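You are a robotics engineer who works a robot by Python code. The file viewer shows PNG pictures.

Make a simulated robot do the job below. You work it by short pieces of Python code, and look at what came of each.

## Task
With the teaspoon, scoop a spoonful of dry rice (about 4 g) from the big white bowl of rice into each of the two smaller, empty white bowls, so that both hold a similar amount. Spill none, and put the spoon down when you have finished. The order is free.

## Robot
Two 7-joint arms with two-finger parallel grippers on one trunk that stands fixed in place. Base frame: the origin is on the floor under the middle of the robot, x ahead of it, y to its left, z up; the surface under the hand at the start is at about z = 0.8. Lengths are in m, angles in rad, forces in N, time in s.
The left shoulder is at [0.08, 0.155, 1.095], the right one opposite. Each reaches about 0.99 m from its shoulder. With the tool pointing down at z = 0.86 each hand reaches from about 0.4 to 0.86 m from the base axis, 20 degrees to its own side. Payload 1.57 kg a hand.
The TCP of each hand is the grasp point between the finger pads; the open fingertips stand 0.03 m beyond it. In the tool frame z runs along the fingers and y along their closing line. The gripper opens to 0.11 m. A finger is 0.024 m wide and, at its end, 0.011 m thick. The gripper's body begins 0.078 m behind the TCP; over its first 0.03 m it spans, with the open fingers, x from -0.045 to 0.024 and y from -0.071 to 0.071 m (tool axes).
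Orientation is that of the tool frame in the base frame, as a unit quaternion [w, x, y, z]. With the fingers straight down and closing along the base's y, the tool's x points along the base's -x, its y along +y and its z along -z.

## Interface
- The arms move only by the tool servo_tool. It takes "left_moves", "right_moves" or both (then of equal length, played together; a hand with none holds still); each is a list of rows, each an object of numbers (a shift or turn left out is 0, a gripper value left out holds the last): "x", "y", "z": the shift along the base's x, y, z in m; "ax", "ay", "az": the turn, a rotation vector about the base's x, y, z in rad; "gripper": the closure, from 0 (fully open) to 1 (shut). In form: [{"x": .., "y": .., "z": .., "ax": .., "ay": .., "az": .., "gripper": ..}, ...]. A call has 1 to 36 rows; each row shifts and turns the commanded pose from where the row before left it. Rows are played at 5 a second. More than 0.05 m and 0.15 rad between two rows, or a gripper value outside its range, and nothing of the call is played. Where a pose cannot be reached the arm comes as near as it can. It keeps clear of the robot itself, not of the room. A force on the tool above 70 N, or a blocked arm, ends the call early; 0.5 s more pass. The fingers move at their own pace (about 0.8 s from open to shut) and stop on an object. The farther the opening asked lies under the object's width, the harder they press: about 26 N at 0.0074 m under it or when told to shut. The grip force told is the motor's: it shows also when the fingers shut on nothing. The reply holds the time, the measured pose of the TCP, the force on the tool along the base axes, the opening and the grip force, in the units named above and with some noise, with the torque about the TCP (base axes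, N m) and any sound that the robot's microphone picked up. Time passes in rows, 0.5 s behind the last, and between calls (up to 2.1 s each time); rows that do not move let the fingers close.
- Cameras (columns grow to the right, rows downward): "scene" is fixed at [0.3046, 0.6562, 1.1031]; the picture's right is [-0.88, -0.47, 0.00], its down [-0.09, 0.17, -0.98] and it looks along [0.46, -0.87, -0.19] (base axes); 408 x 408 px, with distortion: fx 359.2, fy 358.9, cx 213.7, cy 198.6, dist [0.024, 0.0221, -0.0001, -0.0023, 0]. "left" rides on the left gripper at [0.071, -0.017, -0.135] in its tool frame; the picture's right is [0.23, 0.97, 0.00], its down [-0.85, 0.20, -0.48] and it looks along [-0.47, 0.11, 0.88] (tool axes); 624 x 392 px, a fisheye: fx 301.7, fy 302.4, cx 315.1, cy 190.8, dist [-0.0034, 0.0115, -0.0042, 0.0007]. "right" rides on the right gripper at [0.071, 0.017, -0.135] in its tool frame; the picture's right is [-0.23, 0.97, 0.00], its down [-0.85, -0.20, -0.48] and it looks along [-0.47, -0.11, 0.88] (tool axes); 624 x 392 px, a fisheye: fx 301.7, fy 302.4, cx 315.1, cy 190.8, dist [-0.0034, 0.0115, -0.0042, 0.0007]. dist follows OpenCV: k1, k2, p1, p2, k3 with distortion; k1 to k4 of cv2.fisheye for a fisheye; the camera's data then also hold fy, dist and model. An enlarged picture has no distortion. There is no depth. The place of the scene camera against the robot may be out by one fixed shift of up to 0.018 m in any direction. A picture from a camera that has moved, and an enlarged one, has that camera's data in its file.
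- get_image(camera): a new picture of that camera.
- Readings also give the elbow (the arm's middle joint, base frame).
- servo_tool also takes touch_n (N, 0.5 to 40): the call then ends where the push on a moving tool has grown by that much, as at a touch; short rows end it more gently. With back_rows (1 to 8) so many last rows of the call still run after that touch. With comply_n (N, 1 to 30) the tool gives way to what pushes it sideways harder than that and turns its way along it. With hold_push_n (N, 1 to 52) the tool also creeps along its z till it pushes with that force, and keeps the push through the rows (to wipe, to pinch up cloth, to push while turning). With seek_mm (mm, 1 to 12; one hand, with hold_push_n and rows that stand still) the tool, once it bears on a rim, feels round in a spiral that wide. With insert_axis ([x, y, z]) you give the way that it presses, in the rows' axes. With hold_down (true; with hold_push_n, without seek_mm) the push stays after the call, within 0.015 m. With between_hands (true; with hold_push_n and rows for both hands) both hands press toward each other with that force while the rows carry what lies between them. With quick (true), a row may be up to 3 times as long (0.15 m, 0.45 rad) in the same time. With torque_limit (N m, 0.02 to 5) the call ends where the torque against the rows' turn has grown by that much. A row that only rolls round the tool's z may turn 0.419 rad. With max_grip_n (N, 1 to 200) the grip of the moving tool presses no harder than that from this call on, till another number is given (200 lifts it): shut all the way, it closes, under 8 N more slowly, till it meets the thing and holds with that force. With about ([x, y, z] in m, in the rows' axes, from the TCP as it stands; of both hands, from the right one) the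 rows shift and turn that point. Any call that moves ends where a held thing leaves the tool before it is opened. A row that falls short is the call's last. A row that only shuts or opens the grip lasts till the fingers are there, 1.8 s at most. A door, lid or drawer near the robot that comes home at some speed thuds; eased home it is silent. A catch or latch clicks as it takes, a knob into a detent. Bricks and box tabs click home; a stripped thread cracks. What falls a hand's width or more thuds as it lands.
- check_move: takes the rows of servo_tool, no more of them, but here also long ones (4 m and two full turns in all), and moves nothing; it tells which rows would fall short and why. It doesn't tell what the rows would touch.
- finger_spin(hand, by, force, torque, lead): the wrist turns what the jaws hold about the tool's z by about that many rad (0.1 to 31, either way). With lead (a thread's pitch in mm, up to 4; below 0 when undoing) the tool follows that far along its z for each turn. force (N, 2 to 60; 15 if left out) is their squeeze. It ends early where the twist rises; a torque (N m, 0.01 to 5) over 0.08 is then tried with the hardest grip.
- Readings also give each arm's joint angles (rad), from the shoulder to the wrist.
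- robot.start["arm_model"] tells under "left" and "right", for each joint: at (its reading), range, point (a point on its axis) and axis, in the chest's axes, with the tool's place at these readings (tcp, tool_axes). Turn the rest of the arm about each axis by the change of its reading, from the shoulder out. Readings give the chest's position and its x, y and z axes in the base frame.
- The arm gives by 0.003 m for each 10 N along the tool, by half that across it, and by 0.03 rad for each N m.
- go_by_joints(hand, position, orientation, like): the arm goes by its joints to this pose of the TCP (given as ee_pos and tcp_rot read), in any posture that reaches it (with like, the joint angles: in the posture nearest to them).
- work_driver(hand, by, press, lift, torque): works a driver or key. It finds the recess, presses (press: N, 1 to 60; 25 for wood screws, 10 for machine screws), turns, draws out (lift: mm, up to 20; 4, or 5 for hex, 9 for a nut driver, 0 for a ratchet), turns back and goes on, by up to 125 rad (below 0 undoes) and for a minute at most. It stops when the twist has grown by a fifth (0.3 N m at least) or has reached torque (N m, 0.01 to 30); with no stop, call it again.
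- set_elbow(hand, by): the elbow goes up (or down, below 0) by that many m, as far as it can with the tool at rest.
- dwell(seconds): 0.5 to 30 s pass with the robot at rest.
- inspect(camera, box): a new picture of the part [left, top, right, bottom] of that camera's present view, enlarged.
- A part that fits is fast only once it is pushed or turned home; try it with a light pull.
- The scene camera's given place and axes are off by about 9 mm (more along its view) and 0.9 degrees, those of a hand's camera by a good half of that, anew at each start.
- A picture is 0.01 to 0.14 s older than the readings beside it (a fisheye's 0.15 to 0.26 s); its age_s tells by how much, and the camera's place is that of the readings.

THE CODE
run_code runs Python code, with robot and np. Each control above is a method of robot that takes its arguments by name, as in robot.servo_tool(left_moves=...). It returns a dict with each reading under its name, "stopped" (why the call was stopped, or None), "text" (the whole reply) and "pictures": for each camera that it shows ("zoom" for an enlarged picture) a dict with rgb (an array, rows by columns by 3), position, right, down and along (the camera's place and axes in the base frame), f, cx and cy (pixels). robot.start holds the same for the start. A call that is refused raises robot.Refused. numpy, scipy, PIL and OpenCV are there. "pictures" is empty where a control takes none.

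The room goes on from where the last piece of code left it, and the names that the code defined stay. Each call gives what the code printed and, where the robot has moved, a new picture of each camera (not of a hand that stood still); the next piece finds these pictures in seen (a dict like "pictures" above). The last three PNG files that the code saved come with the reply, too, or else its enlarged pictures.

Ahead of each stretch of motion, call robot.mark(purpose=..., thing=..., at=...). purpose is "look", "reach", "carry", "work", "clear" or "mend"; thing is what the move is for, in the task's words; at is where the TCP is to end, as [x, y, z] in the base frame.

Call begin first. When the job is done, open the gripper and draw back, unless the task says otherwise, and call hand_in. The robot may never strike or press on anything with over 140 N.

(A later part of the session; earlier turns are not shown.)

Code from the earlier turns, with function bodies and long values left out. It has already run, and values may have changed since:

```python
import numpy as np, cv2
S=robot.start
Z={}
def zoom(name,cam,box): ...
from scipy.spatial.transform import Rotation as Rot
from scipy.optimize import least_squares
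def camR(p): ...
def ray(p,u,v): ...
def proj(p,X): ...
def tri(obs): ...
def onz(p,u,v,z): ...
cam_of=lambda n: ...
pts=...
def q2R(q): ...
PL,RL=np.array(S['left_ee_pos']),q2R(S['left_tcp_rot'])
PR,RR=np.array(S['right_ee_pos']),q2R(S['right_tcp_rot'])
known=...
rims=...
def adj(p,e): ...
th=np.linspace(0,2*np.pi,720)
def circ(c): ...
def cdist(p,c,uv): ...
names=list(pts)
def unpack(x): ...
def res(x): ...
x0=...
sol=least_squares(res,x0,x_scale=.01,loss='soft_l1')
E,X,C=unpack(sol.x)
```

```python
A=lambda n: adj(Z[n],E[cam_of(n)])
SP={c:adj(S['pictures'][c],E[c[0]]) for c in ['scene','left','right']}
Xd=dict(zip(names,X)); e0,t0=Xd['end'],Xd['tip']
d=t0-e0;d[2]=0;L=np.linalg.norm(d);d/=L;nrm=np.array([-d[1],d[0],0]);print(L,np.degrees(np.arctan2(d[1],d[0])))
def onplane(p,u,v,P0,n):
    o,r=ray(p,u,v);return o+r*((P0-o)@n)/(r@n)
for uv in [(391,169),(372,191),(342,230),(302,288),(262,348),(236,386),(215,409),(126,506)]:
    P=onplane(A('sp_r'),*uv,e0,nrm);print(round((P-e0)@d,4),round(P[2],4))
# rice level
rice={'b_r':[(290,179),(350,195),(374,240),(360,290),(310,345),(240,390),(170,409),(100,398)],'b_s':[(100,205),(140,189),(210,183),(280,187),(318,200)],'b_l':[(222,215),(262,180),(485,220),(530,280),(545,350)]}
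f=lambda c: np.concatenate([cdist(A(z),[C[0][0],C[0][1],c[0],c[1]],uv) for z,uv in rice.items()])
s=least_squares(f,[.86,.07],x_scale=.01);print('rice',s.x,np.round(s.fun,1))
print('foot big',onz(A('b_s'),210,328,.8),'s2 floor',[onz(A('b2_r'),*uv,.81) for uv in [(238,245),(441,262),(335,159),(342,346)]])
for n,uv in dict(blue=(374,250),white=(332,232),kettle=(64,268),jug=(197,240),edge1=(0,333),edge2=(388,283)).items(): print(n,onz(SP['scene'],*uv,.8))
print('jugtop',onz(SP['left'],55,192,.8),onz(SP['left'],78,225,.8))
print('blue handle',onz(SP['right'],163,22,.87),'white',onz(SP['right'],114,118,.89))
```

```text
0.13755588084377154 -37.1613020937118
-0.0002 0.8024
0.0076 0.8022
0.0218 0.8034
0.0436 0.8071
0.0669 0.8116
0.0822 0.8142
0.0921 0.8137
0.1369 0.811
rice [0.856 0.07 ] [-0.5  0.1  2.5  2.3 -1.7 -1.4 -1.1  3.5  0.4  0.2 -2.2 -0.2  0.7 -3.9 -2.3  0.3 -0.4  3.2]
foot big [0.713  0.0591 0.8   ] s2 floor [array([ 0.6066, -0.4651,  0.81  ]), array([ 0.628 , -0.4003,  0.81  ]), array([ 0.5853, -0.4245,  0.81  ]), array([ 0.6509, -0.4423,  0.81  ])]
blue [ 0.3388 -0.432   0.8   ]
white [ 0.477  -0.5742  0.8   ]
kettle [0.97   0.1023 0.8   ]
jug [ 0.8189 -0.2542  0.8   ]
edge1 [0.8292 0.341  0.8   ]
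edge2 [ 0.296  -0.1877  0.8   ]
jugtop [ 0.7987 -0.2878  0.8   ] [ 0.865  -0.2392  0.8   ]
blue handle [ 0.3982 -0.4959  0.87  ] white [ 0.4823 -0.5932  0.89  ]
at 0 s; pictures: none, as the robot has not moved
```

```python
AM=S['arm_model'];CP=np.array(S['chest position']);CA=np.array(S['chest axes']).T
def fk(side,q,full=False):
    m=AM[side];R=np.eye(3);t=np.zeros(3);P=[]
    for i in range(7):
        p=np.array(m['point'][i]);a=np.array(m['axis'][i]);a=a/np.linalg.norm(a)
        P.append(CP+CA@(R@p+t))
        Ri=Rot.from_rotvec(a*(q[i]-m['at'][i])).as_matrix()
        t=t+R@(p-Ri@p);R=R@Ri
    pos=CP+CA@(R@np.array(m['tcp'])+t);Rt=CA@R@np.array(m['tool_axes']).T
    return (pos,Rt,P) if full else (pos,Rt)
print(fk('left',S['left_joint angles']))
def ik(side,p,R,q0):
    rg=np.array(AM[side]['range']);q0=np.clip(q0,rg[:,0]+.03,rg[:,1]-.03)
    def f(q):
        a,b=fk(side,q);return np.r_[(a-p)*100,Rot.from_matrix(b@R.T).as_rotvec()*30,.05*(q-q0)]
    s=least_squares(f,q0,bounds=(rg[:,0]+.02,rg[:,1]-.02));return s.x,np.linalg.norm(s.fun[:3])*10,np.linalg.norm(s.fun[3:6])/30
Rz=lambda a:Rot.from_euler('z',a,degrees=True).as_matrix()
Ry=lambda a:Rot.from_euler('y',a,degrees=True).as_matrix()
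Rx=lambda a:Rot.from_euler('x',a,degrees=True).as_matrix()
R0=np.diag([-1.,1,-1])
# spoon frame: x handle->tip, z up, origin on the table under the handle's end
def grip(tau,s):
    Rg=Ry(-tau)@R0
    low=Rg@np.array([.012 if tau>=0 else -.012,0,.03]);mid=Rg@np.array([0,0,.03])
    return np.array([s-mid[0],0,.0005-low[2]]),Rg
BC=np.array([.115,0,.012])
def tool(c,Rs,g): return np.array(c)+Rs@(g[0]-BC),Rs@g[1]
def RS(yaw,pitch=0,roll=0): return Rz(yaw)@Ry(pitch)@Rx(roll)
for tau in (0,10,20):
    g=grip(tau,.034);print('tau',tau,g[0]);q=np.array(S['left_joint angles'])
    for nm,c,o in [('pick',(.647,-.043,.812),(-37,0,0)),('enter',(.72,.045,.87),(-50,45,0)),('deep',(.732,.031,.846),(-50,38,0)),('lev',(.745,.015,.91),(-50,0,0)),
       ('b1',(.83,.2,.90),(-45,0,0)),('b1pour',(.83,.2,.87),(-55,35,75)),('lev',(.745,.015,.91),(-50,0,0)),('b2',(.618,-.433,.90),(-47,0,0)),('b2pourL',(.618,-.433,.87),(-10,35,-75)),('b2',(.618,-.433,.90),(-47,0,0)),('b2pourR',(.618,-.433,.87),(-90,35,75))]:
        p,R=tool(c,RS(*o),g);q,ep,er=ik('left',p,R,q);P=fk('left',q,True)[2]
        print(nm,np.round(q,2),round(ep,1),round(er,3),'wrist',np.round(P[5],2),round(np.linalg.norm(P[5]-P[1]),3),'elb',np.round(P[3],2))
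```

```text
(array([0.5498, 0.1788, 1.041 ]), array([[-1.    , -0.0016,  0.0017],
       [-0.0016,  1.    , -0.0001],
       [-0.0017, -0.0001, -1.    ]]))
tau 0 [0.034  0.     0.0305]
pick [-0.25  0.83  0.04  1.79 -0.33  0.59 -0.09] 0.0 0.0 wrist [0.58 0.01 1.07] 0.524 elb [0.38 0.11 1.34]
enter [-0.4   1.44 -0.67  0.4  -0.    1.99 -0.77] 6.9 0.019 wrist [ 0.79 -0.05  1.11] 0.741 elb [0.45 0.03 1.14]
deep [-0.38  1.46 -0.63  0.39  0.05  1.91 -0.73] 0.0 0.0 wrist [ 0.79 -0.04  1.1 ] 0.741 elb [0.45 0.03 1.13]
lev [-0.45  0.89 -0.52  1.37  0.29  0.99 -0.94] 0.0 0.0 wrist [0.69 0.08 1.17] 0.622 elb [0.38 0.07 1.33]
b1 [-0.07  1.09 -0.51  0.88  0.31  1.22 -1.07] 0.0 0.0 wrist [0.77 0.26 1.16] 0.703 elb [0.44 0.17 1.25]
b1pour [-0.35  1.06 -0.34  1.7  -2.05  1.01  0.63] 0.0 0.0 wrist [0.61 0.08 0.97] 0.547 elb [0.42 0.07 1.27]
lev [ 0.27  0.96  0.74  1.37 -0.83  1.17 -0.23] 0.0 0.0 wrist [0.69 0.08 1.17] 0.622 elb [0.41 0.25 1.28]
b2 [-0.61  1.33  0.71  0.74 -0.81  1.39  0.29] 0.0 0.0 wrist [ 0.56 -0.37  1.16] 0.718 elb [ 0.38 -0.08  1.2 ]
b2pourL [ 0.03  1.7   1.26  1.18 -0.18  0.7   0.59] 0.0 0.0 wrist [ 0.63 -0.18  0.97] 0.659 elb [0.47 0.12 1.04]
b2 [-0.6   1.34  0.74  0.74 -0.84  1.4   0.3 ] 0.0 0.0 wrist [ 0.56 -0.37  1.16] 0.718 elb [ 0.39 -0.07  1.2 ]
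b2pourR [-0.97  1.32  0.18  1.28 -1.87  1.36  0.2 ] 0.0 0.0 wrist [ 0.37 -0.41  0.97] 0.64 elb [ 0.29 -0.16  1.21]
tau 10 [0.0288 0.     0.0321]
pick [-0.22  0.76  0.04  1.95 -0.35  0.33 -0.09] 0.0 0.0 wrist [0.54 0.03 1.07] 0.48 elb [0.37 0.13 1.36]
enter [-0.28  1.23 -0.06  0.68 -0.43  1.8  -0.57] 0.0 0.0 wrist [ 0.78 -0.03  1.14] 0.724 elb [0.45 0.07 1.21]
deep [-0.25  1.18 -0.03  0.81 -0.4   1.61 -0.53] 0.0 0.0 wrist [ 0.77 -0.01  1.13] 0.71 elb [0.45 0.08 1.22]
lev [ 0.02  0.75  0.17  1.53 -0.22  0.77 -0.64] 0.0 0.0 wrist [0.66 0.11 1.17] 0.588 elb [0.38 0.2  1.35]
b1 [ 0.27  0.95  0.17  1.07 -0.18  1.01 -0.88] 0.0 0.0 wrist [0.74 0.29 1.16] 0.676 elb [0.41 0.27 1.28]
b1pour [ 0.16  0.95  0.28  1.82 -2.4   1.2   0.41] 0.0 0.0 wrist [0.59 0.11 1.  ] 0.517 elb [0.42 0.23 1.28]
lev [ 0.58  1.14  1.23  1.53 -1.21  1.22 -0.04] 0.0 0.0 wrist [0.66 0.11 1.17] 0.588 elb [0.4  0.34 1.22]
b2 [-0.37  1.35  1.12  1.1  -1.29  1.3   0.57] 0.0 0.0 wrist [ 0.53 -0.34  1.16] 0.671 elb [ 0.43 -0.01  1.19]
b2pourL [ 0.12  1.78  1.44  1.39 -0.85  0.54  1.14] 0.0 0.0 wrist [ 0.6  -0.17  1.  ] 0.619 elb [0.47 0.15 1.01]
b2 [-0.38  1.34  1.09  1.1  -1.26  1.28  0.57] 0.0 0.0 wrist [ 0.53 -0.34  1.16] 0.671 elb [ 0.43 -0.01  1.2 ]
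b2pourR [-0.73  1.26  0.49  1.47 -2.14  1.4   0.17] 0.0 0.0 wrist [ 0.37 -0.37  1.  ] 0.602 elb [ 0.35 -0.1   1.22]
tau 20 [0.0237 0.     0.0328]
pick [-0.18  0.72  0.03  2.09 -0.36  0.05 -0.11] 0.0 0.0 wrist [0.51 0.06 1.06] 0.439 elb [0.36 0.15 1.37]
enter [-0.24  1.05 -0.03  0.95 -0.38  1.55 -0.54] 0.0 0.0 wrist [0.75 0.   1.17] 0.694 elb [0.43 0.09 1.27]
deep [-0.21  1.03  0.    1.06 -0.35  1.37 -0.52] 0.0 0.0 wrist [0.74 0.02 1.15] 0.678 elb [0.43 0.11 1.27]
lev [ 0.17  0.7   0.29  1.66 -0.16  0.57 -0.74] 0.0 0.0 wrist [0.63 0.15 1.16] 0.556 elb [0.36 0.24 1.36]
b1 [ 0.41  0.9   0.31  1.22 -0.13  0.83 -0.97] 0.0 0.0 wrist [0.71 0.32 1.15] 0.651 elb [0.39 0.31 1.29]
b1pour [-0.63  1.1  -0.88  1.89  0.35 -0.56 -1.62] 0.0 0.0 wrist [0.57 0.15 1.02] 0.497 elb [ 0.39 -0.01  1.28]
lev [-0.37  0.74 -0.49  1.66  0.71  0.69 -1.4 ] 0.0 0.0 wrist [0.63 0.15 1.16] 0.556 elb [0.36 0.11 1.37]
b2 [-1.2   1.07 -0.65  1.36  0.72  0.69 -0.45] 0.0 0.0 wrist [ 0.5  -0.31  1.15] 0.624 elb [ 0.23 -0.14  1.31]
b2pourL [-0.73  1.08 -0.22  1.55  1.84  0.95 -0.36] 0.0 0.0 wrist [ 0.56 -0.18  1.02] 0.584 elb [ 0.36 -0.06  1.28]
b2 [-1.31  1.16 -0.87  1.36  0.98  0.8  -0.6 ] 0.0 0.0 wrist [ 0.5  -0.31  1.15] 0.624 elb [ 0.21 -0.17  1.28]
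b2pourR [-1.7   1.55 -1.15  1.61  0.44  0.02 -1.15] 0.0 0.0 wrist [ 0.38 -0.33  1.02] 0.57 elb [ 0.06 -0.24  1.15]
at 0 s; pictures: none, as the robot has not moved
```

```python
from scipy.interpolate import CubicSpline, PchipInterpolator
cmd={'left':(PL.copy(),RL.copy()),'right':(PR.copy(),RR.copy())}
def mj(t): return t*t*(3-2*t)
def line(a,b,n,prof=mj):
    rv=Rot.from_matrix(b[1]@a[1].T).as_rotvec()
    return [(a[0]+(b[0]-a[0])*prof(i/n),Rot.from_rotvec(rv*prof(i/n)).as_matrix()@a[1]) for i in range(1,n+1)]
def rows_of(side,poses,gr=None,start=None):
    p,R=start or cmd[side];out=[]
    for i,(q,Q) in enumerate(poses):
        d=q-p;a=Rot.from_matrix(Q@R.T).as_rotvec()
        r=dict(x=float(d[0]),y=float(d[1]),z=float(d[2]),ax=float(a[0]),ay=float(a[1]),az=float(a[2]))
        if gr is not None:
            gv=gr[i] if hasattr(gr,'__len__') else gr
            if gv is not None: r['gripper']=float(gv)
        out.append(r);p,R=q,Q
    return out
last=S
def meas(side,r=None):
    r=r or last;return np.array(r[side+'_ee_pos']),q2R(r[side+'_tcp_rot'])
def go(left=None,right=None,gl=None,gr=None,**kw):
    global last
    a={}
    if left is not None: a['left_moves']=rows_of('left',left,gl)
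    if right is not None: a['right_moves']=rows_of('right',right,gr)
    r=robot.servo_tool(**a,**kw);last=r
    for s,ps in(('left',left),('right',right)):
        if ps is not None:
            cmd[s]=ps[-1] if not r['stopped'] else meas(s,r)
            m=meas(s,r);print(s,'err mm',np.round((m[0]-ps[-1][0])*1e3,1),'rot',np.round(Rot.from_matrix(m[1]@ps[-1][1].T).as_rotvec(),3))
    print(r['text']);return r
YAW=-37.2
g=grip(12,.034)
O=np.array([e0[0],e0[1],.80])
Pg=O+RS(YAW)@g[0];Rg=RS(YAW)@g[1]
pre=Pg+np.array([0,0,.065])-.012*d
print(Pg,pre)
robot.mark(purpose='reach',thing='teaspoon',at=[float(v) for v in Pg])
ps=line(cmd['left'],(pre,Rg),10)
r=go(left=ps,gl=np.linspace(.1,.64,10))
```

```text
[0.577  0.0098 0.8323] [0.5674 0.017  0.8973]
left err mm [-1.2 -2.3  1. ] rot [ 0.     0.004 -0.002]
time_s: 2.5
left_ee_pos: [0.5662, 0.0147, 0.8983]
left_tcp_rot: [0.097, 0.318, 0.942, -0.034]
left_wrist_force: [-0.4, -1.2, 1.1]
left_ft_torque: [0.02, -0.01, -0.02]
left_width: 0.0393
left_grasp_force: 0.1
left_joint angles: [-0.202, 0.588, 0.063, 2.026, -0.283, 0.389, -0.157]
left_elbow: [0.3254, 0.1522, 1.407]
right_ee_pos: [0.5386, -0.3513, 1.0649]
right_tcp_rot: [-0.001, -0.001, 1.0, 0.001]
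right_wrist_force: [-0.3, -0.9, -0.1]
right_ft_torque: [0.01, 0.06, -0.01]
right_width: 0.1101
right_grasp_force: 0.0
right_joint angles: [0.335, 0.3, -0.003, 1.73, -0.171, 1.063, -0.26]
right_elbow: [0.2235, -0.2627, 1.4449]
left joints allow a turn about the tool's z of: [3.665, -4.363]
chest position: [0.0839, -0.0015, 1.0945]
chest axes: [[1.0, 0.0, -0.0032], [0.0, 1.0, 0.0008], [0.0032, -0.0008, 1.0]]
at 2 s; pictures: scene, left
```

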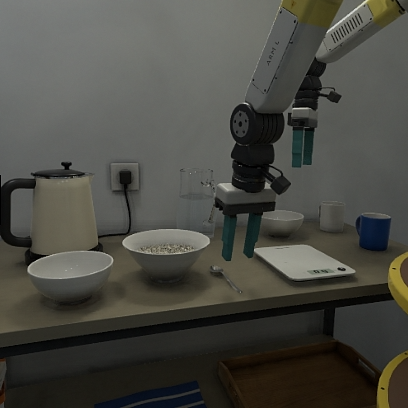

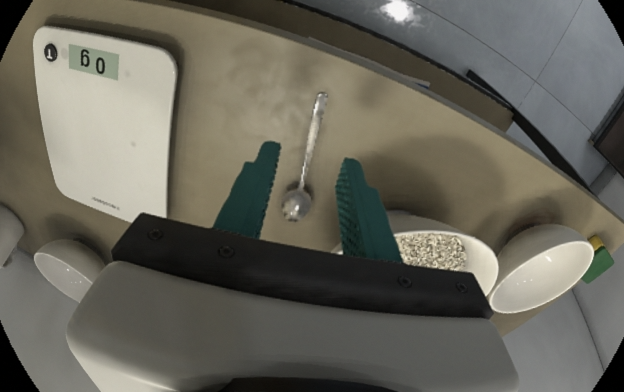

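```python
M1=meas('left')
zoom('sp2_l','left',[235,80,385,230])
zoom('bb_l','left',[380,170,610,330])
zoom('sp2_s','scene',[190,215,280,305])
```

```text
sp2_l {'position': array([0.4791, 0.0607, 1.0174]), 'right': array([ 0.4143,  0.9088, -0.0492]), 'down': array([ 0.7094, -0.2886,  0.6431]), 'along': array([ 0.5703, -0.3013, -0.7642]), 'f': 1170.7, 'cx': 334.1, 'cy': 464.1, 'age_s': 0.172, 'rgb': (624, 624, 3)}
bb_l {'position': array([0.4791, 0.0607, 1.0174]), 'right': array([ 0.4143,  0.9088, -0.0492]), 'down': array([ 0.7094, -0.2886,  0.6431]), 'along': array([ 0.5703, -0.3013, -0.7642]), 'f': 430.7, 'cx': -94.5, 'cy': 165.0, 'age_s': 0.172, 'rgb': (624, 624, 3)}
sp2_s {'position': array([0.3046, 0.6562, 1.1031]), 'right': array([-0.8816, -0.472 ,  0.    ]), 'down': array([-0.0902,  0.1686, -0.9816]), 'along': array([ 0.4633, -0.8653, -0.1912]), 'f': 1627.4, 'cx': 107.2, 'cy': -74.1, 'age_s': 0.019, 'rgb': (408, 408, 3)}
at 2 s; pictures: sp2_l.png, bb_l.png, sp2_s.png
```

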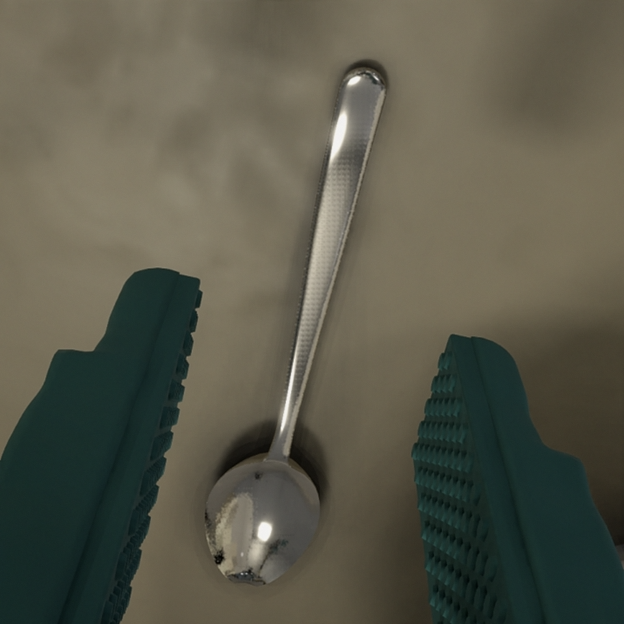

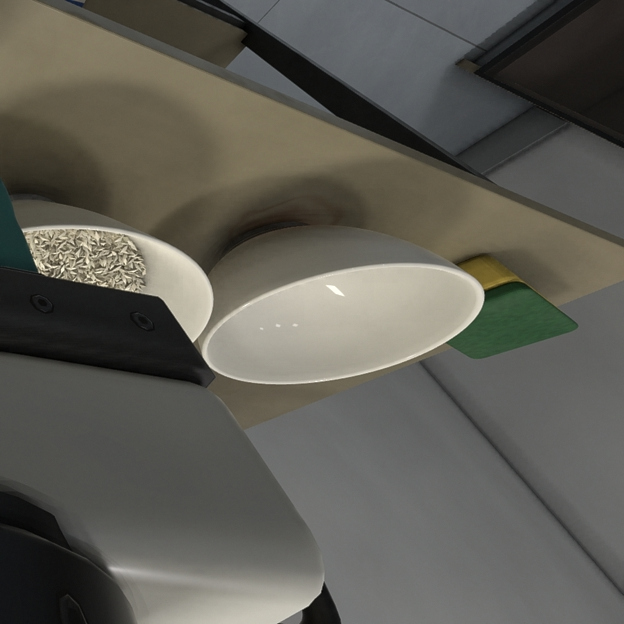

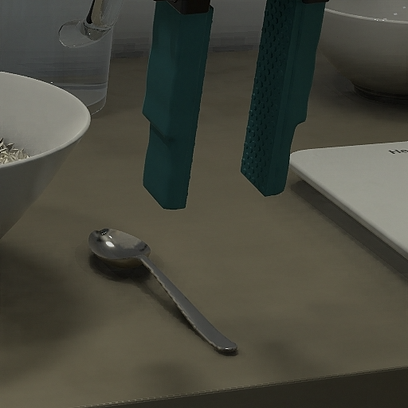

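```python
zoom('sc2_l','left',[30,25,190,215])
zoom('b2_l','left',[25,225,115,315])
zoom('sp2_r','right',[490,50,590,150])
```

```text
sc2_l {'position': array([0.4791, 0.0607, 1.0174]), 'right': array([ 0.4143,  0.9088, -0.0492]), 'down': array([ 0.7094, -0.2886,  0.6431]), 'along': array([ 0.5703, -0.3013, -0.7642]), 'f': 520.6, 'cx': 853.6, 'cy': 529.2, 'age_s': 0.172, 'rgb': (624, 624, 3)}
b2_l {'position': array([0.4791, 0.0607, 1.0174]), 'right': array([ 0.4143,  0.9088, -0.0492]), 'down': array([ 0.7094, -0.2886,  0.6431]), 'along': array([ 0.5703, -0.3013, -0.7642]), 'f': 798.6, 'cx': 1250.7, 'cy': -8.9, 'age_s': 0.172, 'rgb': (624, 624, 3)}
sp2_r {'position': array([ 0.4679, -0.3368,  1.2006]), 'right': array([ 0.2263,  0.9741, -0.0011]), 'down': array([ 0.8559, -0.1984,  0.4775]), 'along': array([ 0.4649, -0.109 , -0.8786]), 'f': 795.4, 'cx': -524.7, 'cy': 666.1, 'age_s': 0.17, 'rgb': (624, 624, 3)}
at 2 s; pictures: sc2_l.png, b2_l.png, sp2_r.png
```

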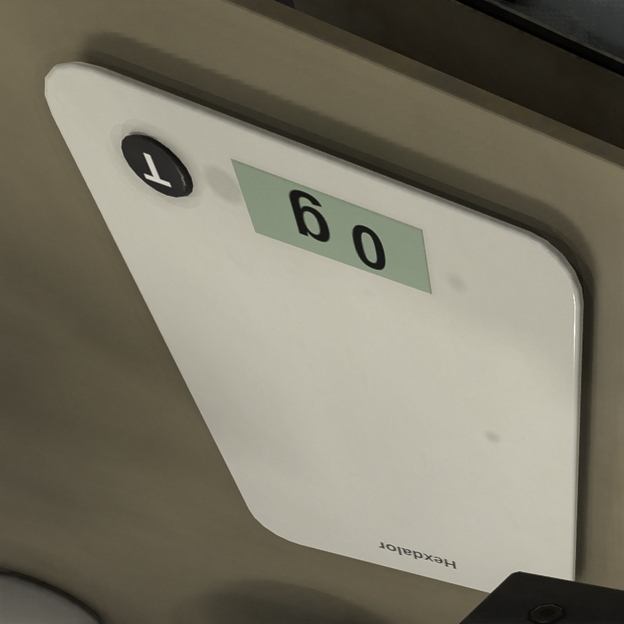

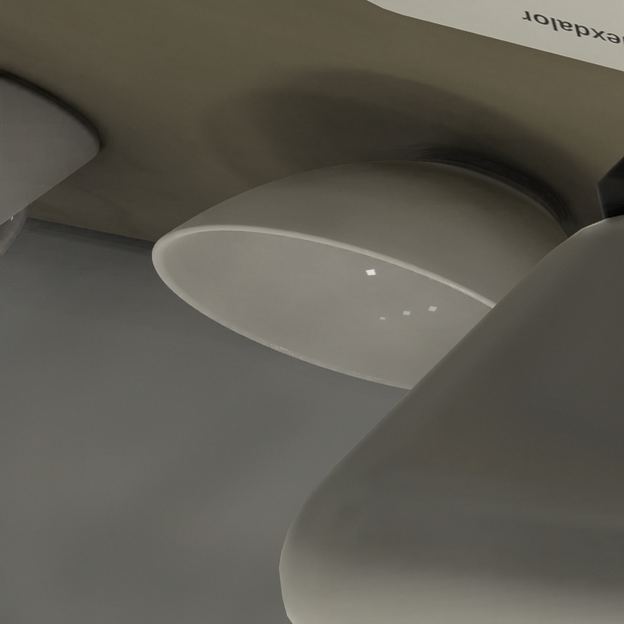

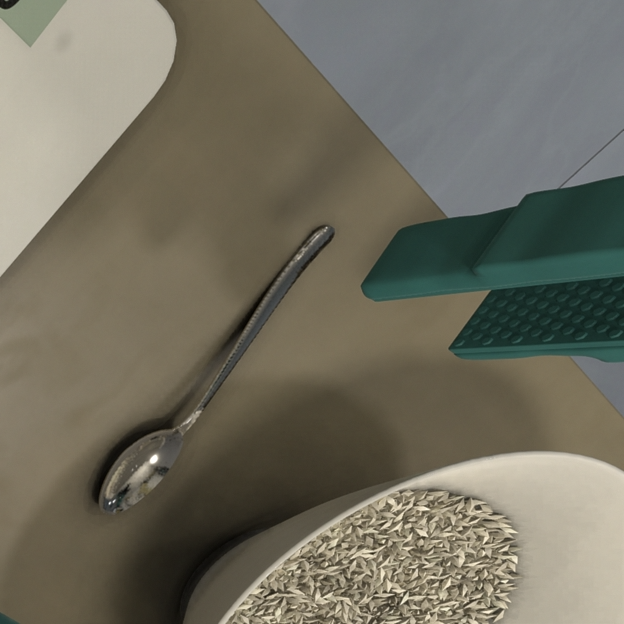

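```python
for n in ['sp2_r']:
    for k in('position','right','down','along'): Z[n][k]=Z['sp_r'][k]
add={'A':(232,158),'B':(423,229),'C':(432,294),'D':(256,232),'sp1':(492,436),'sp2':(456,282),'H':(452,565),'r':(383,546)}
for k,v in add.items(): pts[k].append(('sc2_l',*v))
pts['end'].append(('sp2_l',366,67));pts['neck'].append(('sp2_l',277,459));pts['tip'].append(('sp2_l',242,583))
rims['s1']['bb_l']=[(201,345),(260,297),(340,270),(420,263),(484,292),(440,345),(300,384),(230,378)]
rims['big']['bb_l']=[(60,225),(130,230),(190,258),(213,298),(203,335)]
rims['s2']['b2_l']=[(152,255),(230,225),(330,238),(480,297),(400,387),(270,350),(180,296)]
P1,R1=M1;w=.0393/2
known+= [('sp2_l',200,278,P1+R1@[.012,-w,.03]),('sp2_l',450,335,P1+R1@[.012,w,.03]),('sp2_l',413,455,P1+R1@[-.012,w,.03]),
('sp2_r',450,348,P1+R1@[-.012,w,.03]),('sp2_s',241,171,P1+R1@[-.012,-w,.03]),('sp2_s',266,195,P1+R1@[.012,-w,.03]),('sp2_s',186,207,P1+R1@[.012,w,.03])]
def adj2(p,e,cam,n=None):
    if cam=='s': return adj(p,e)
    Rc=camR(p);e2=np.r_[Rc@e[:3],Rc@e[3:]]
    if n is not None: e2=e2+n
    return adj(p,e2)
view2={'sp2_l','bb_l','sc2_l','b2_l'}
def AA(z,E,N=None):
    c=cam_of(z);n=None
    if N is not None and c=='l': n=N[1] if z in view2 else N[0]
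    return adj2(Z[z],E[c],c,n)
def res2(x):
    E,X,C=unpack(x[:-12]);N=x[-12:].reshape(2,6);r=[]
    r+=list(E['s']/[.009,.009,.009,.012,.012,.012]);r+=list(E['l']/[.003,.003,.003,.006,.006,.006]);r+=list(E['r']/[.003,.003,.003,.006,.006,.006])
    r+=list((N/[.0005,.0005,.0005,.0015,.0015,.0015]).ravel())
    for i,n in enumerate(names):
        for z,u,v in pts[n]: r+=list((proj(AA(z,E,N),X[i])[0]-(u,v))/(3 if z[:2]=='sp' else 1.2))
    for z,u,v,P in known: r+=list((proj(AA(z,E),P)[0]-(u,v))/4)
    for i,n in enumerate(rims):
        for z,uv in rims[n].items(): r+=list(np.array(cdist(AA(z,E,N),C[i],uv))/2)
    r+=list((X[:8,2]-X[:8,2].mean())/.0005)
    return np.array(r)
x0=np.r_[sol.x,np.zeros(12)];x0[6:18]=0
sol2=least_squares(res2,x0,x_scale=.01,loss='soft_l1');E,X,C=unpack(sol2.x[:-12]);N=sol2.x[-12:].reshape(2,6)
print(E,N);Xd=dict(zip(names,X));print(Xd);print(C);print(np.round(sol2.fun,1))
A=lambda n:AA(n,E,N)
e0,t0=Xd['end'],Xd['tip']
d=t0-e0;d[2]=0;L=np.linalg.norm(d);d/=L;nrm=np.array([-d[1],d[0],0]);print(L,np.degrees(np.arctan2(d[1],d[0])))
prof=[]
for uv in [(391,169),(372,191),(342,230),(302,288),(262,348),(236,386),(215,409),(126,506)]:
    P=onplane(A('sp_r'),*uv,e0,nrm);prof.append(((P-e0)@d,P[2]));print(np.round(prof[-1],4))
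for a,b in [((342,80),(386,90)),((332,130),(373,138)),((321,190),(358,197)),((310,250),(341,256)),((300,310),(323,315)),((289,370),(307,374)),((277,430),(293,433)),((206,510),(320,510))]:
    z=.803
    for _ in range(3):
        Pa,Pb=onz(A('sp2_l'),*a,z),onz(A('sp2_l'),*b,z);s=((Pa+Pb)/2-e0)@d;z=np.interp(s,*np.array(prof).T)
    print('s',round(s,4),'w',round((Pb-Pa)@nrm,4),'off',round(((Pa+Pb)/2-e0)@nrm,4),round(z,4))
f=lambda c: np.concatenate([cdist(A(z),[C[0][0],C[0][1],c[0],c[1]],uv) for z,uv in rice.items()])
s=least_squares(f,[.86,.07],x_scale=.01);print('rice',s.x)
```

```text
{'s': array([-0.0101,  0.0077,  0.0104, -0.0274,  0.015 , -0.0125]), 'l': array([ 0.0039, -0.    , -0.01  ,  0.0037, -0.0014, -0.0005]), 'r': array([-0.    ,  0.0026, -0.    , -0.0035, -0.0018, -0.0038])} [[ 0.0003 -0.0002  0.0001 -0.0011 -0.0014  0.0002]
 [ 0.      0.0003  0.      0.0017  0.0002 -0.    ]]
{'A': array([ 0.3978, -0.1414,  0.8183]), 'B': array([ 0.4398, -0.0997,  0.8182]), 'C': array([ 0.4566, -0.1162,  0.8183]), 'D': array([ 0.4144, -0.1582,  0.8184]), 'sp1': array([ 0.5123, -0.1475,  0.8178]), 'sp2': array([ 0.4576, -0.1039,  0.818 ]), 'H': array([ 0.5643, -0.2404,  0.8182]), 'r': array([ 0.538 , -0.2658,  0.818 ]), 'end': array([0.5517, 0.0275, 0.801 ]), 'neck': array([ 0.6255, -0.0275,  0.8119]), 'tip': array([ 0.6624, -0.0555,  0.8094])}
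[[ 0.7301  0.0338  0.8835  0.0945]
 [ 0.829   0.2031  0.8656  0.0748]
 [ 0.6178 -0.4338  0.8674  0.0745]]
[-1.1  0.9  1.2 -2.3  1.2 -1.   1.3 -0.  -3.3  0.6 -0.2 -0.1 -0.   0.9 -0.  -0.6 -0.3 -0.6  0.5 -0.4  0.3 -0.7 -0.9  0.1  0.1  0.5  0.   1.1  0.2 -0.  -0.1
  0.   0.4 -0.4  0.   0.2  0.1  0.1  0.1  0.1  0.6 -0.1 -0.5  0.6 -0.6  0.2 -0.2 -0.1 -0.3  0.4  0.1  0.2  0.2 -0.2 -0.3  0.1 -0.   0.3 -0.4  0.2 -0.  -0.5
  0.3 -0.3 -0.3 -0.2  0.1 -0.5  0.2  0.4  0.4  0.1 -0.4  0.1  1.   0.3  0.1  0.3 -0.2 -0.4  0.2  0.5  0.1 -0.3  0.1  0.   0.3  0.5 -0.  -0.4 -1.  -0.1 -0.6
 -0.3  1.3  0.2 -0.3  0.2 -0.1 -0.1  0.5  0.1 -0.2  0.8 -1.2  0.8  0.3 -0.6  0.1 -0.4  2.4 -0.5  0.1 -0.1 -0.5  0.3  1.  -0.  -0.4 -0.9 -0.1 -0.2 -0.3 -0.4
 -0.9  0.2 -0.4 -0.1 -0.1 -0.2 -0.1 -0.1 -0.4 -0.3  1.8 -0.4 -0.3 -1.3 -0.6  0.9 -0.3 -0.3 -0.2 -0.3 -0.1  0.2  0.7 -0.  -0.1 -0.3 -0.   0.3  0.5  1.1 -0.1
 -0.8 -0.9 -0.6  1.  -0.1 -1.6  0.1 -0.2  0.1  0.8 -0.2  0.9  0.2 -0.6 -0.4  0.3  0.1  0.1  0.8  0.  -0.2  1.1 -0.  -0.3  0.2 -0.6 -0.  -0.1  0.6 -1.1  0.4
  0.5  0.   0.9 -1.8  1.  -0.4  0.   0.1 -0.1  0.1 -0.1 -0.2 -0.  -0.2  0.1  0.5  0.4  0.4  0.  -0.2 -0.3  0.2  1.   1.5 -1.2 -0.6 -0.4 -0.1  1.2 -0.3 -0.1
  1.8  0.5  0.4  0.   0.3  0.5 -0.7 -0.2  0.1 -0.3]
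0.13839718914741783 -36.87726334814241
[0.     0.8012]
[0.0079 0.801 ]
[0.0222 0.8022]
[0.0441 0.8058]
[0.0675 0.8104]
[0.0828 0.813 ]
[0.0927 0.8125]
[0.1378 0.8098]
s 0.0035 w 0.0088 off 0.0001 0.8011
s 0.0138 w 0.0084 off 0.0002 0.8015
s 0.0264 w 0.0078 off 0.0004 0.8029
s 0.0395 w 0.0067 off 0.0003 0.8051
s 0.0533 w 0.0051 off 0.0003 0.8076
s 0.0677 w 0.0041 off 0.0003 0.8104
s 0.083 w 0.0038 off 0.0005 0.813
s 0.1098 w 0.0273 off -0.0001 0.8114
rice [0.854  0.0705]
at 2 s; pictures: none, as the robot has not moved
```

```python
YAW=-36.9;TAU=10;SG=.040
g=grip(TAU,SG);O=np.array([e0[0],e0[1],.799])+.0003*nrm
Pg=O+RS(YAW)@g[0];Rg=RS(YAW)@g[1];print(Pg)
robot.mark(purpose='reach',thing='teaspoon',at=[float(v) for v in Pg])
r=go(left=line(cmd['left'],(Pg+[0,0,.006],Rg),6),gl=[.66,.70,.74,.77,.77,.77])
p0=cmd['left'][0]
r=go(left=[(p0-[0,0,.001*i],Rg) for i in range(1,12)],touch_n=3)
print(r['stopped'])
zoom('g_s','scene',[195,240,265,310])
zoom('g_l','left',[260,80,380,230])
```

```text
[0.5797 0.0069 0.8311]
left err mm [-1.4 -1.5  1. ] rot [-0.006 -0.001  0.002]
time_s: 4.5
left_ee_pos: [0.5783, 0.0054, 0.8381]
left_tcp_rot: [0.084, 0.314, 0.945, -0.03]
left_wrist_force: [-0.5, 0.8, 0.2]
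left_ft_torque: [0.03, -0.01, 0.0]
left_width: 0.0253
left_grasp_force: 0.1
left_joint angles: [-0.234, 0.742, 0.019, 1.96, -0.3, 0.328, -0.127]
left_elbow: [0.3633, 0.129, 1.3653]
right_ee_pos: [0.5387, -0.3513, 1.0649]
right_tcp_rot: [-0.001, -0.001, 1.0, 0.001]
right_wrist_force: [0.1, 0.5, 0.3]
right_ft_torque: [0.05, -0.01, -0.02]
right_width: 0.1101
right_grasp_force: 0.0
right_joint angles: [0.335, 0.3, -0.003, 1.731, -0.171, 1.063, -0.26]
right_elbow: [0.2235, -0.2627, 1.4449]
left joints allow a turn about the tool's z of: [3.665, -4.363]
chest position: [0.084, -0.0015, 1.0945]
chest axes: [[1.0, 0.0, -0.0033], [0.0, 1.0, 0.0007], [0.0033, -0.0007, 1.0]]
left err mm [-1.6  0.2  5.7] rot [-0.006 -0.001  0.002]
time_s: 6.8
left_ee_pos: [0.5781, 0.0071, 0.8318]
left_tcp_rot: [0.084, 0.314, 0.945, -0.03]
left_wrist_force: [0.3, 0.9, -0.6]
left_ft_torque: [-0.01, -0.01, -0.01]
left_width: 0.0253
left_grasp_force: 0.1
left_joint angles: [-0.237, 0.754, 0.014, 1.96, -0.302, 0.316, -0.124]
left_elbow: [0.3661, 0.125, 1.36]
right_ee_pos: [0.5387, -0.3512, 1.0648]
right_tcp_rot: [-0.001, -0.001, 1.0, 0.001]
right_wrist_force: [-0.3, 0.4, 0.7]
right_ft_torque: [0.01, 0.03, 0.01]
right_width: 0.1101
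right_grasp_force: 0.0
right_joint angles: [0.335, 0.3, -0.003, 1.73, -0.171, 1.063, -0.26]
right_elbow: [0.2235, -0.2627, 1.4449]
left joints allow a turn about the tool's z of: [3.665, -4.363]
chest position: [0.084, -0.0015, 1.0945]
chest axes: [[1.0, 0.0, -0.0033], [0.0, 1.0, 0.0008], [0.0033, -0.0008, 1.0]]
stopped in row 9 (left hand): the force on the tool changed by as much as was asked; the commanded pose now lies on the row's line, as far along as the tool got
stopped in row 9 (left hand): the force on the tool changed by as much as was asked; the commanded pose now lies on the row's line, as far along as the tool got
g_s {'position': array([0.3046, 0.6562, 1.1031]), 'right': array([-0.8816, -0.472 ,  0.    ]), 'down': array([-0.0902,  0.1686, -0.9816]), 'along': array([ 0.4633, -0.8653, -0.1912]), 'f': 2094.0, 'cx': 108.8, 'cy': -241.2, 'age_s': 0.015, 'rgb': (408, 408, 3)}
g_l {'position': array([0.4954, 0.0495, 0.9527]), 'right': array([ 0.4044,  0.9134, -0.0444]), 'down': array([ 0.7281, -0.2922,  0.6201]), 'along': array([ 0.5534, -0.2832, -0.7833]), 'f': 1194.8, 'cx': 290.5, 'cy': 465.8, 'age_s': 0.167, 'rgb': (624, 624, 3)}
at 7 s; pictures: scene, left, g_s.png, g_l.png
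```

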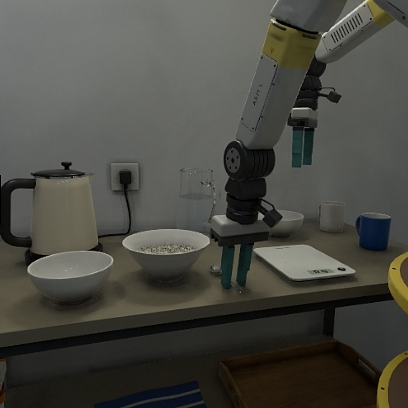

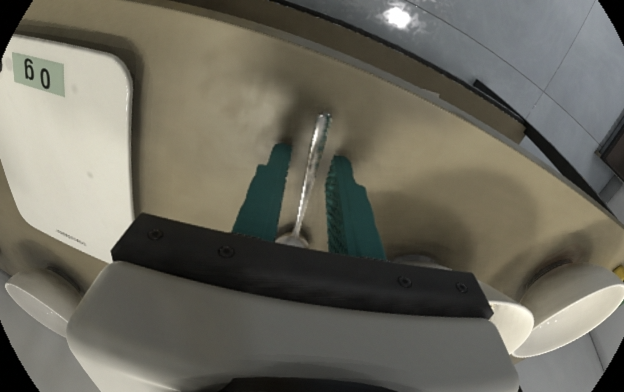

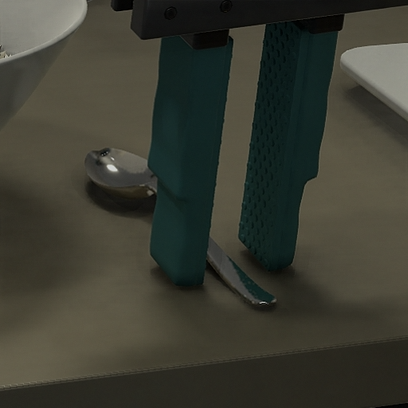

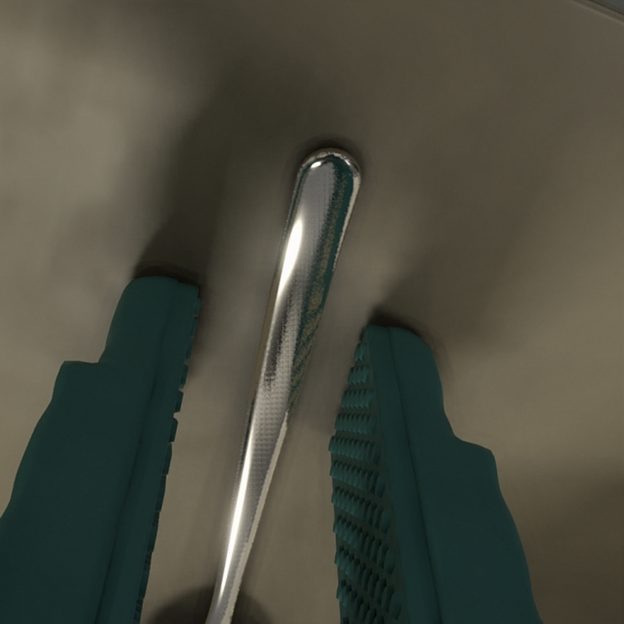

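```python
r=robot.servo_tool(left_moves=[{'gripper':1.0},{'gripper':1.0},{'gripper':1.0}]);last=r;print(r['text'])
MG=meas('left')
zoom('g2_s','scene',[195,240,265,310])
zoom('g2_l','left',[260,80,380,230])
zoom('g2_r','right',[490,50,590,150])
```

```text
time_s: 8.2
left_ee_pos: [0.5778, 0.007, 0.8316]
left_tcp_rot: [0.083, 0.314, 0.945, -0.03]
left_wrist_force: [0.2, -0.5, 1.9]
left_mean force: [0.7, 0.26, 1.46]
left_ft_torque: [0.05, 0.03, 0.0]
left_width: 0.0072
left_grasp_force: 26.1
left_joint angles: [-0.239, 0.754, 0.012, 1.96, -0.304, 0.316, -0.124]
left_elbow: [0.3659, 0.1262, 1.3622]
right_ee_pos: [0.5387, -0.3512, 1.0649]
right_tcp_rot: [-0.001, -0.001, 1.0, 0.001]
right_wrist_force: [0.1, -0.3, 0.5]
right_mean force: [0.07, 0.1, 0.27]
right_ft_torque: [-0.03, 0.0, 0.0]
right_width: 0.1101
right_grasp_force: 0.0
right_joint angles: [0.335, 0.3, -0.003, 1.73, -0.171, 1.063, -0.26]
right_elbow: [0.2235, -0.2627, 1.4449]
left joints allow a turn about the tool's z of: [3.665, -4.363]
chest position: [0.084, -0.0015, 1.0945]
chest axes: [[1.0, 0.0, -0.0033], [0.0, 1.0, 0.0007], [0.0033, -0.0007, 1.0]]
g2_s {'position': array([0.3046, 0.6562, 1.1031]), 'right': array([-0.8816, -0.472 ,  0.    ]), 'down': array([-0.0902,  0.1686, -0.9816]), 'along': array([ 0.4633, -0.8653, -0.1912]), 'f': 2094.0, 'cx': 108.8, 'cy': -241.2, 'age_s': 0.017, 'rgb': (408, 408, 3)}
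g2_l {'position': array([0.4952, 0.0493, 0.9526]), 'right': array([ 0.4045,  0.9135, -0.0432]), 'down': array([ 0.7285, -0.2933,  0.6191]), 'along': array([ 0.5529, -0.282 , -0.7841]), 'f': 1194.8, 'cx': 290.5, 'cy': 465.8, 'age_s': 0.17, 'rgb': (624, 624, 3)}
g2_r {'position': array([ 0.4679, -0.3367,  1.2005]), 'right': array([ 0.2263,  0.9741, -0.0011]), 'down': array([ 0.856 , -0.1983,  0.4774]), 'along': array([ 0.4648, -0.109 , -0.8787]), 'f': 795.4, 'cx': -524.7, 'cy': 666.1, 'age_s': 0.202, 'rgb': (624, 624, 3)}
at 8 s; pictures: scene, left, g2_s.png, g2_l.png, g2_r.png
```

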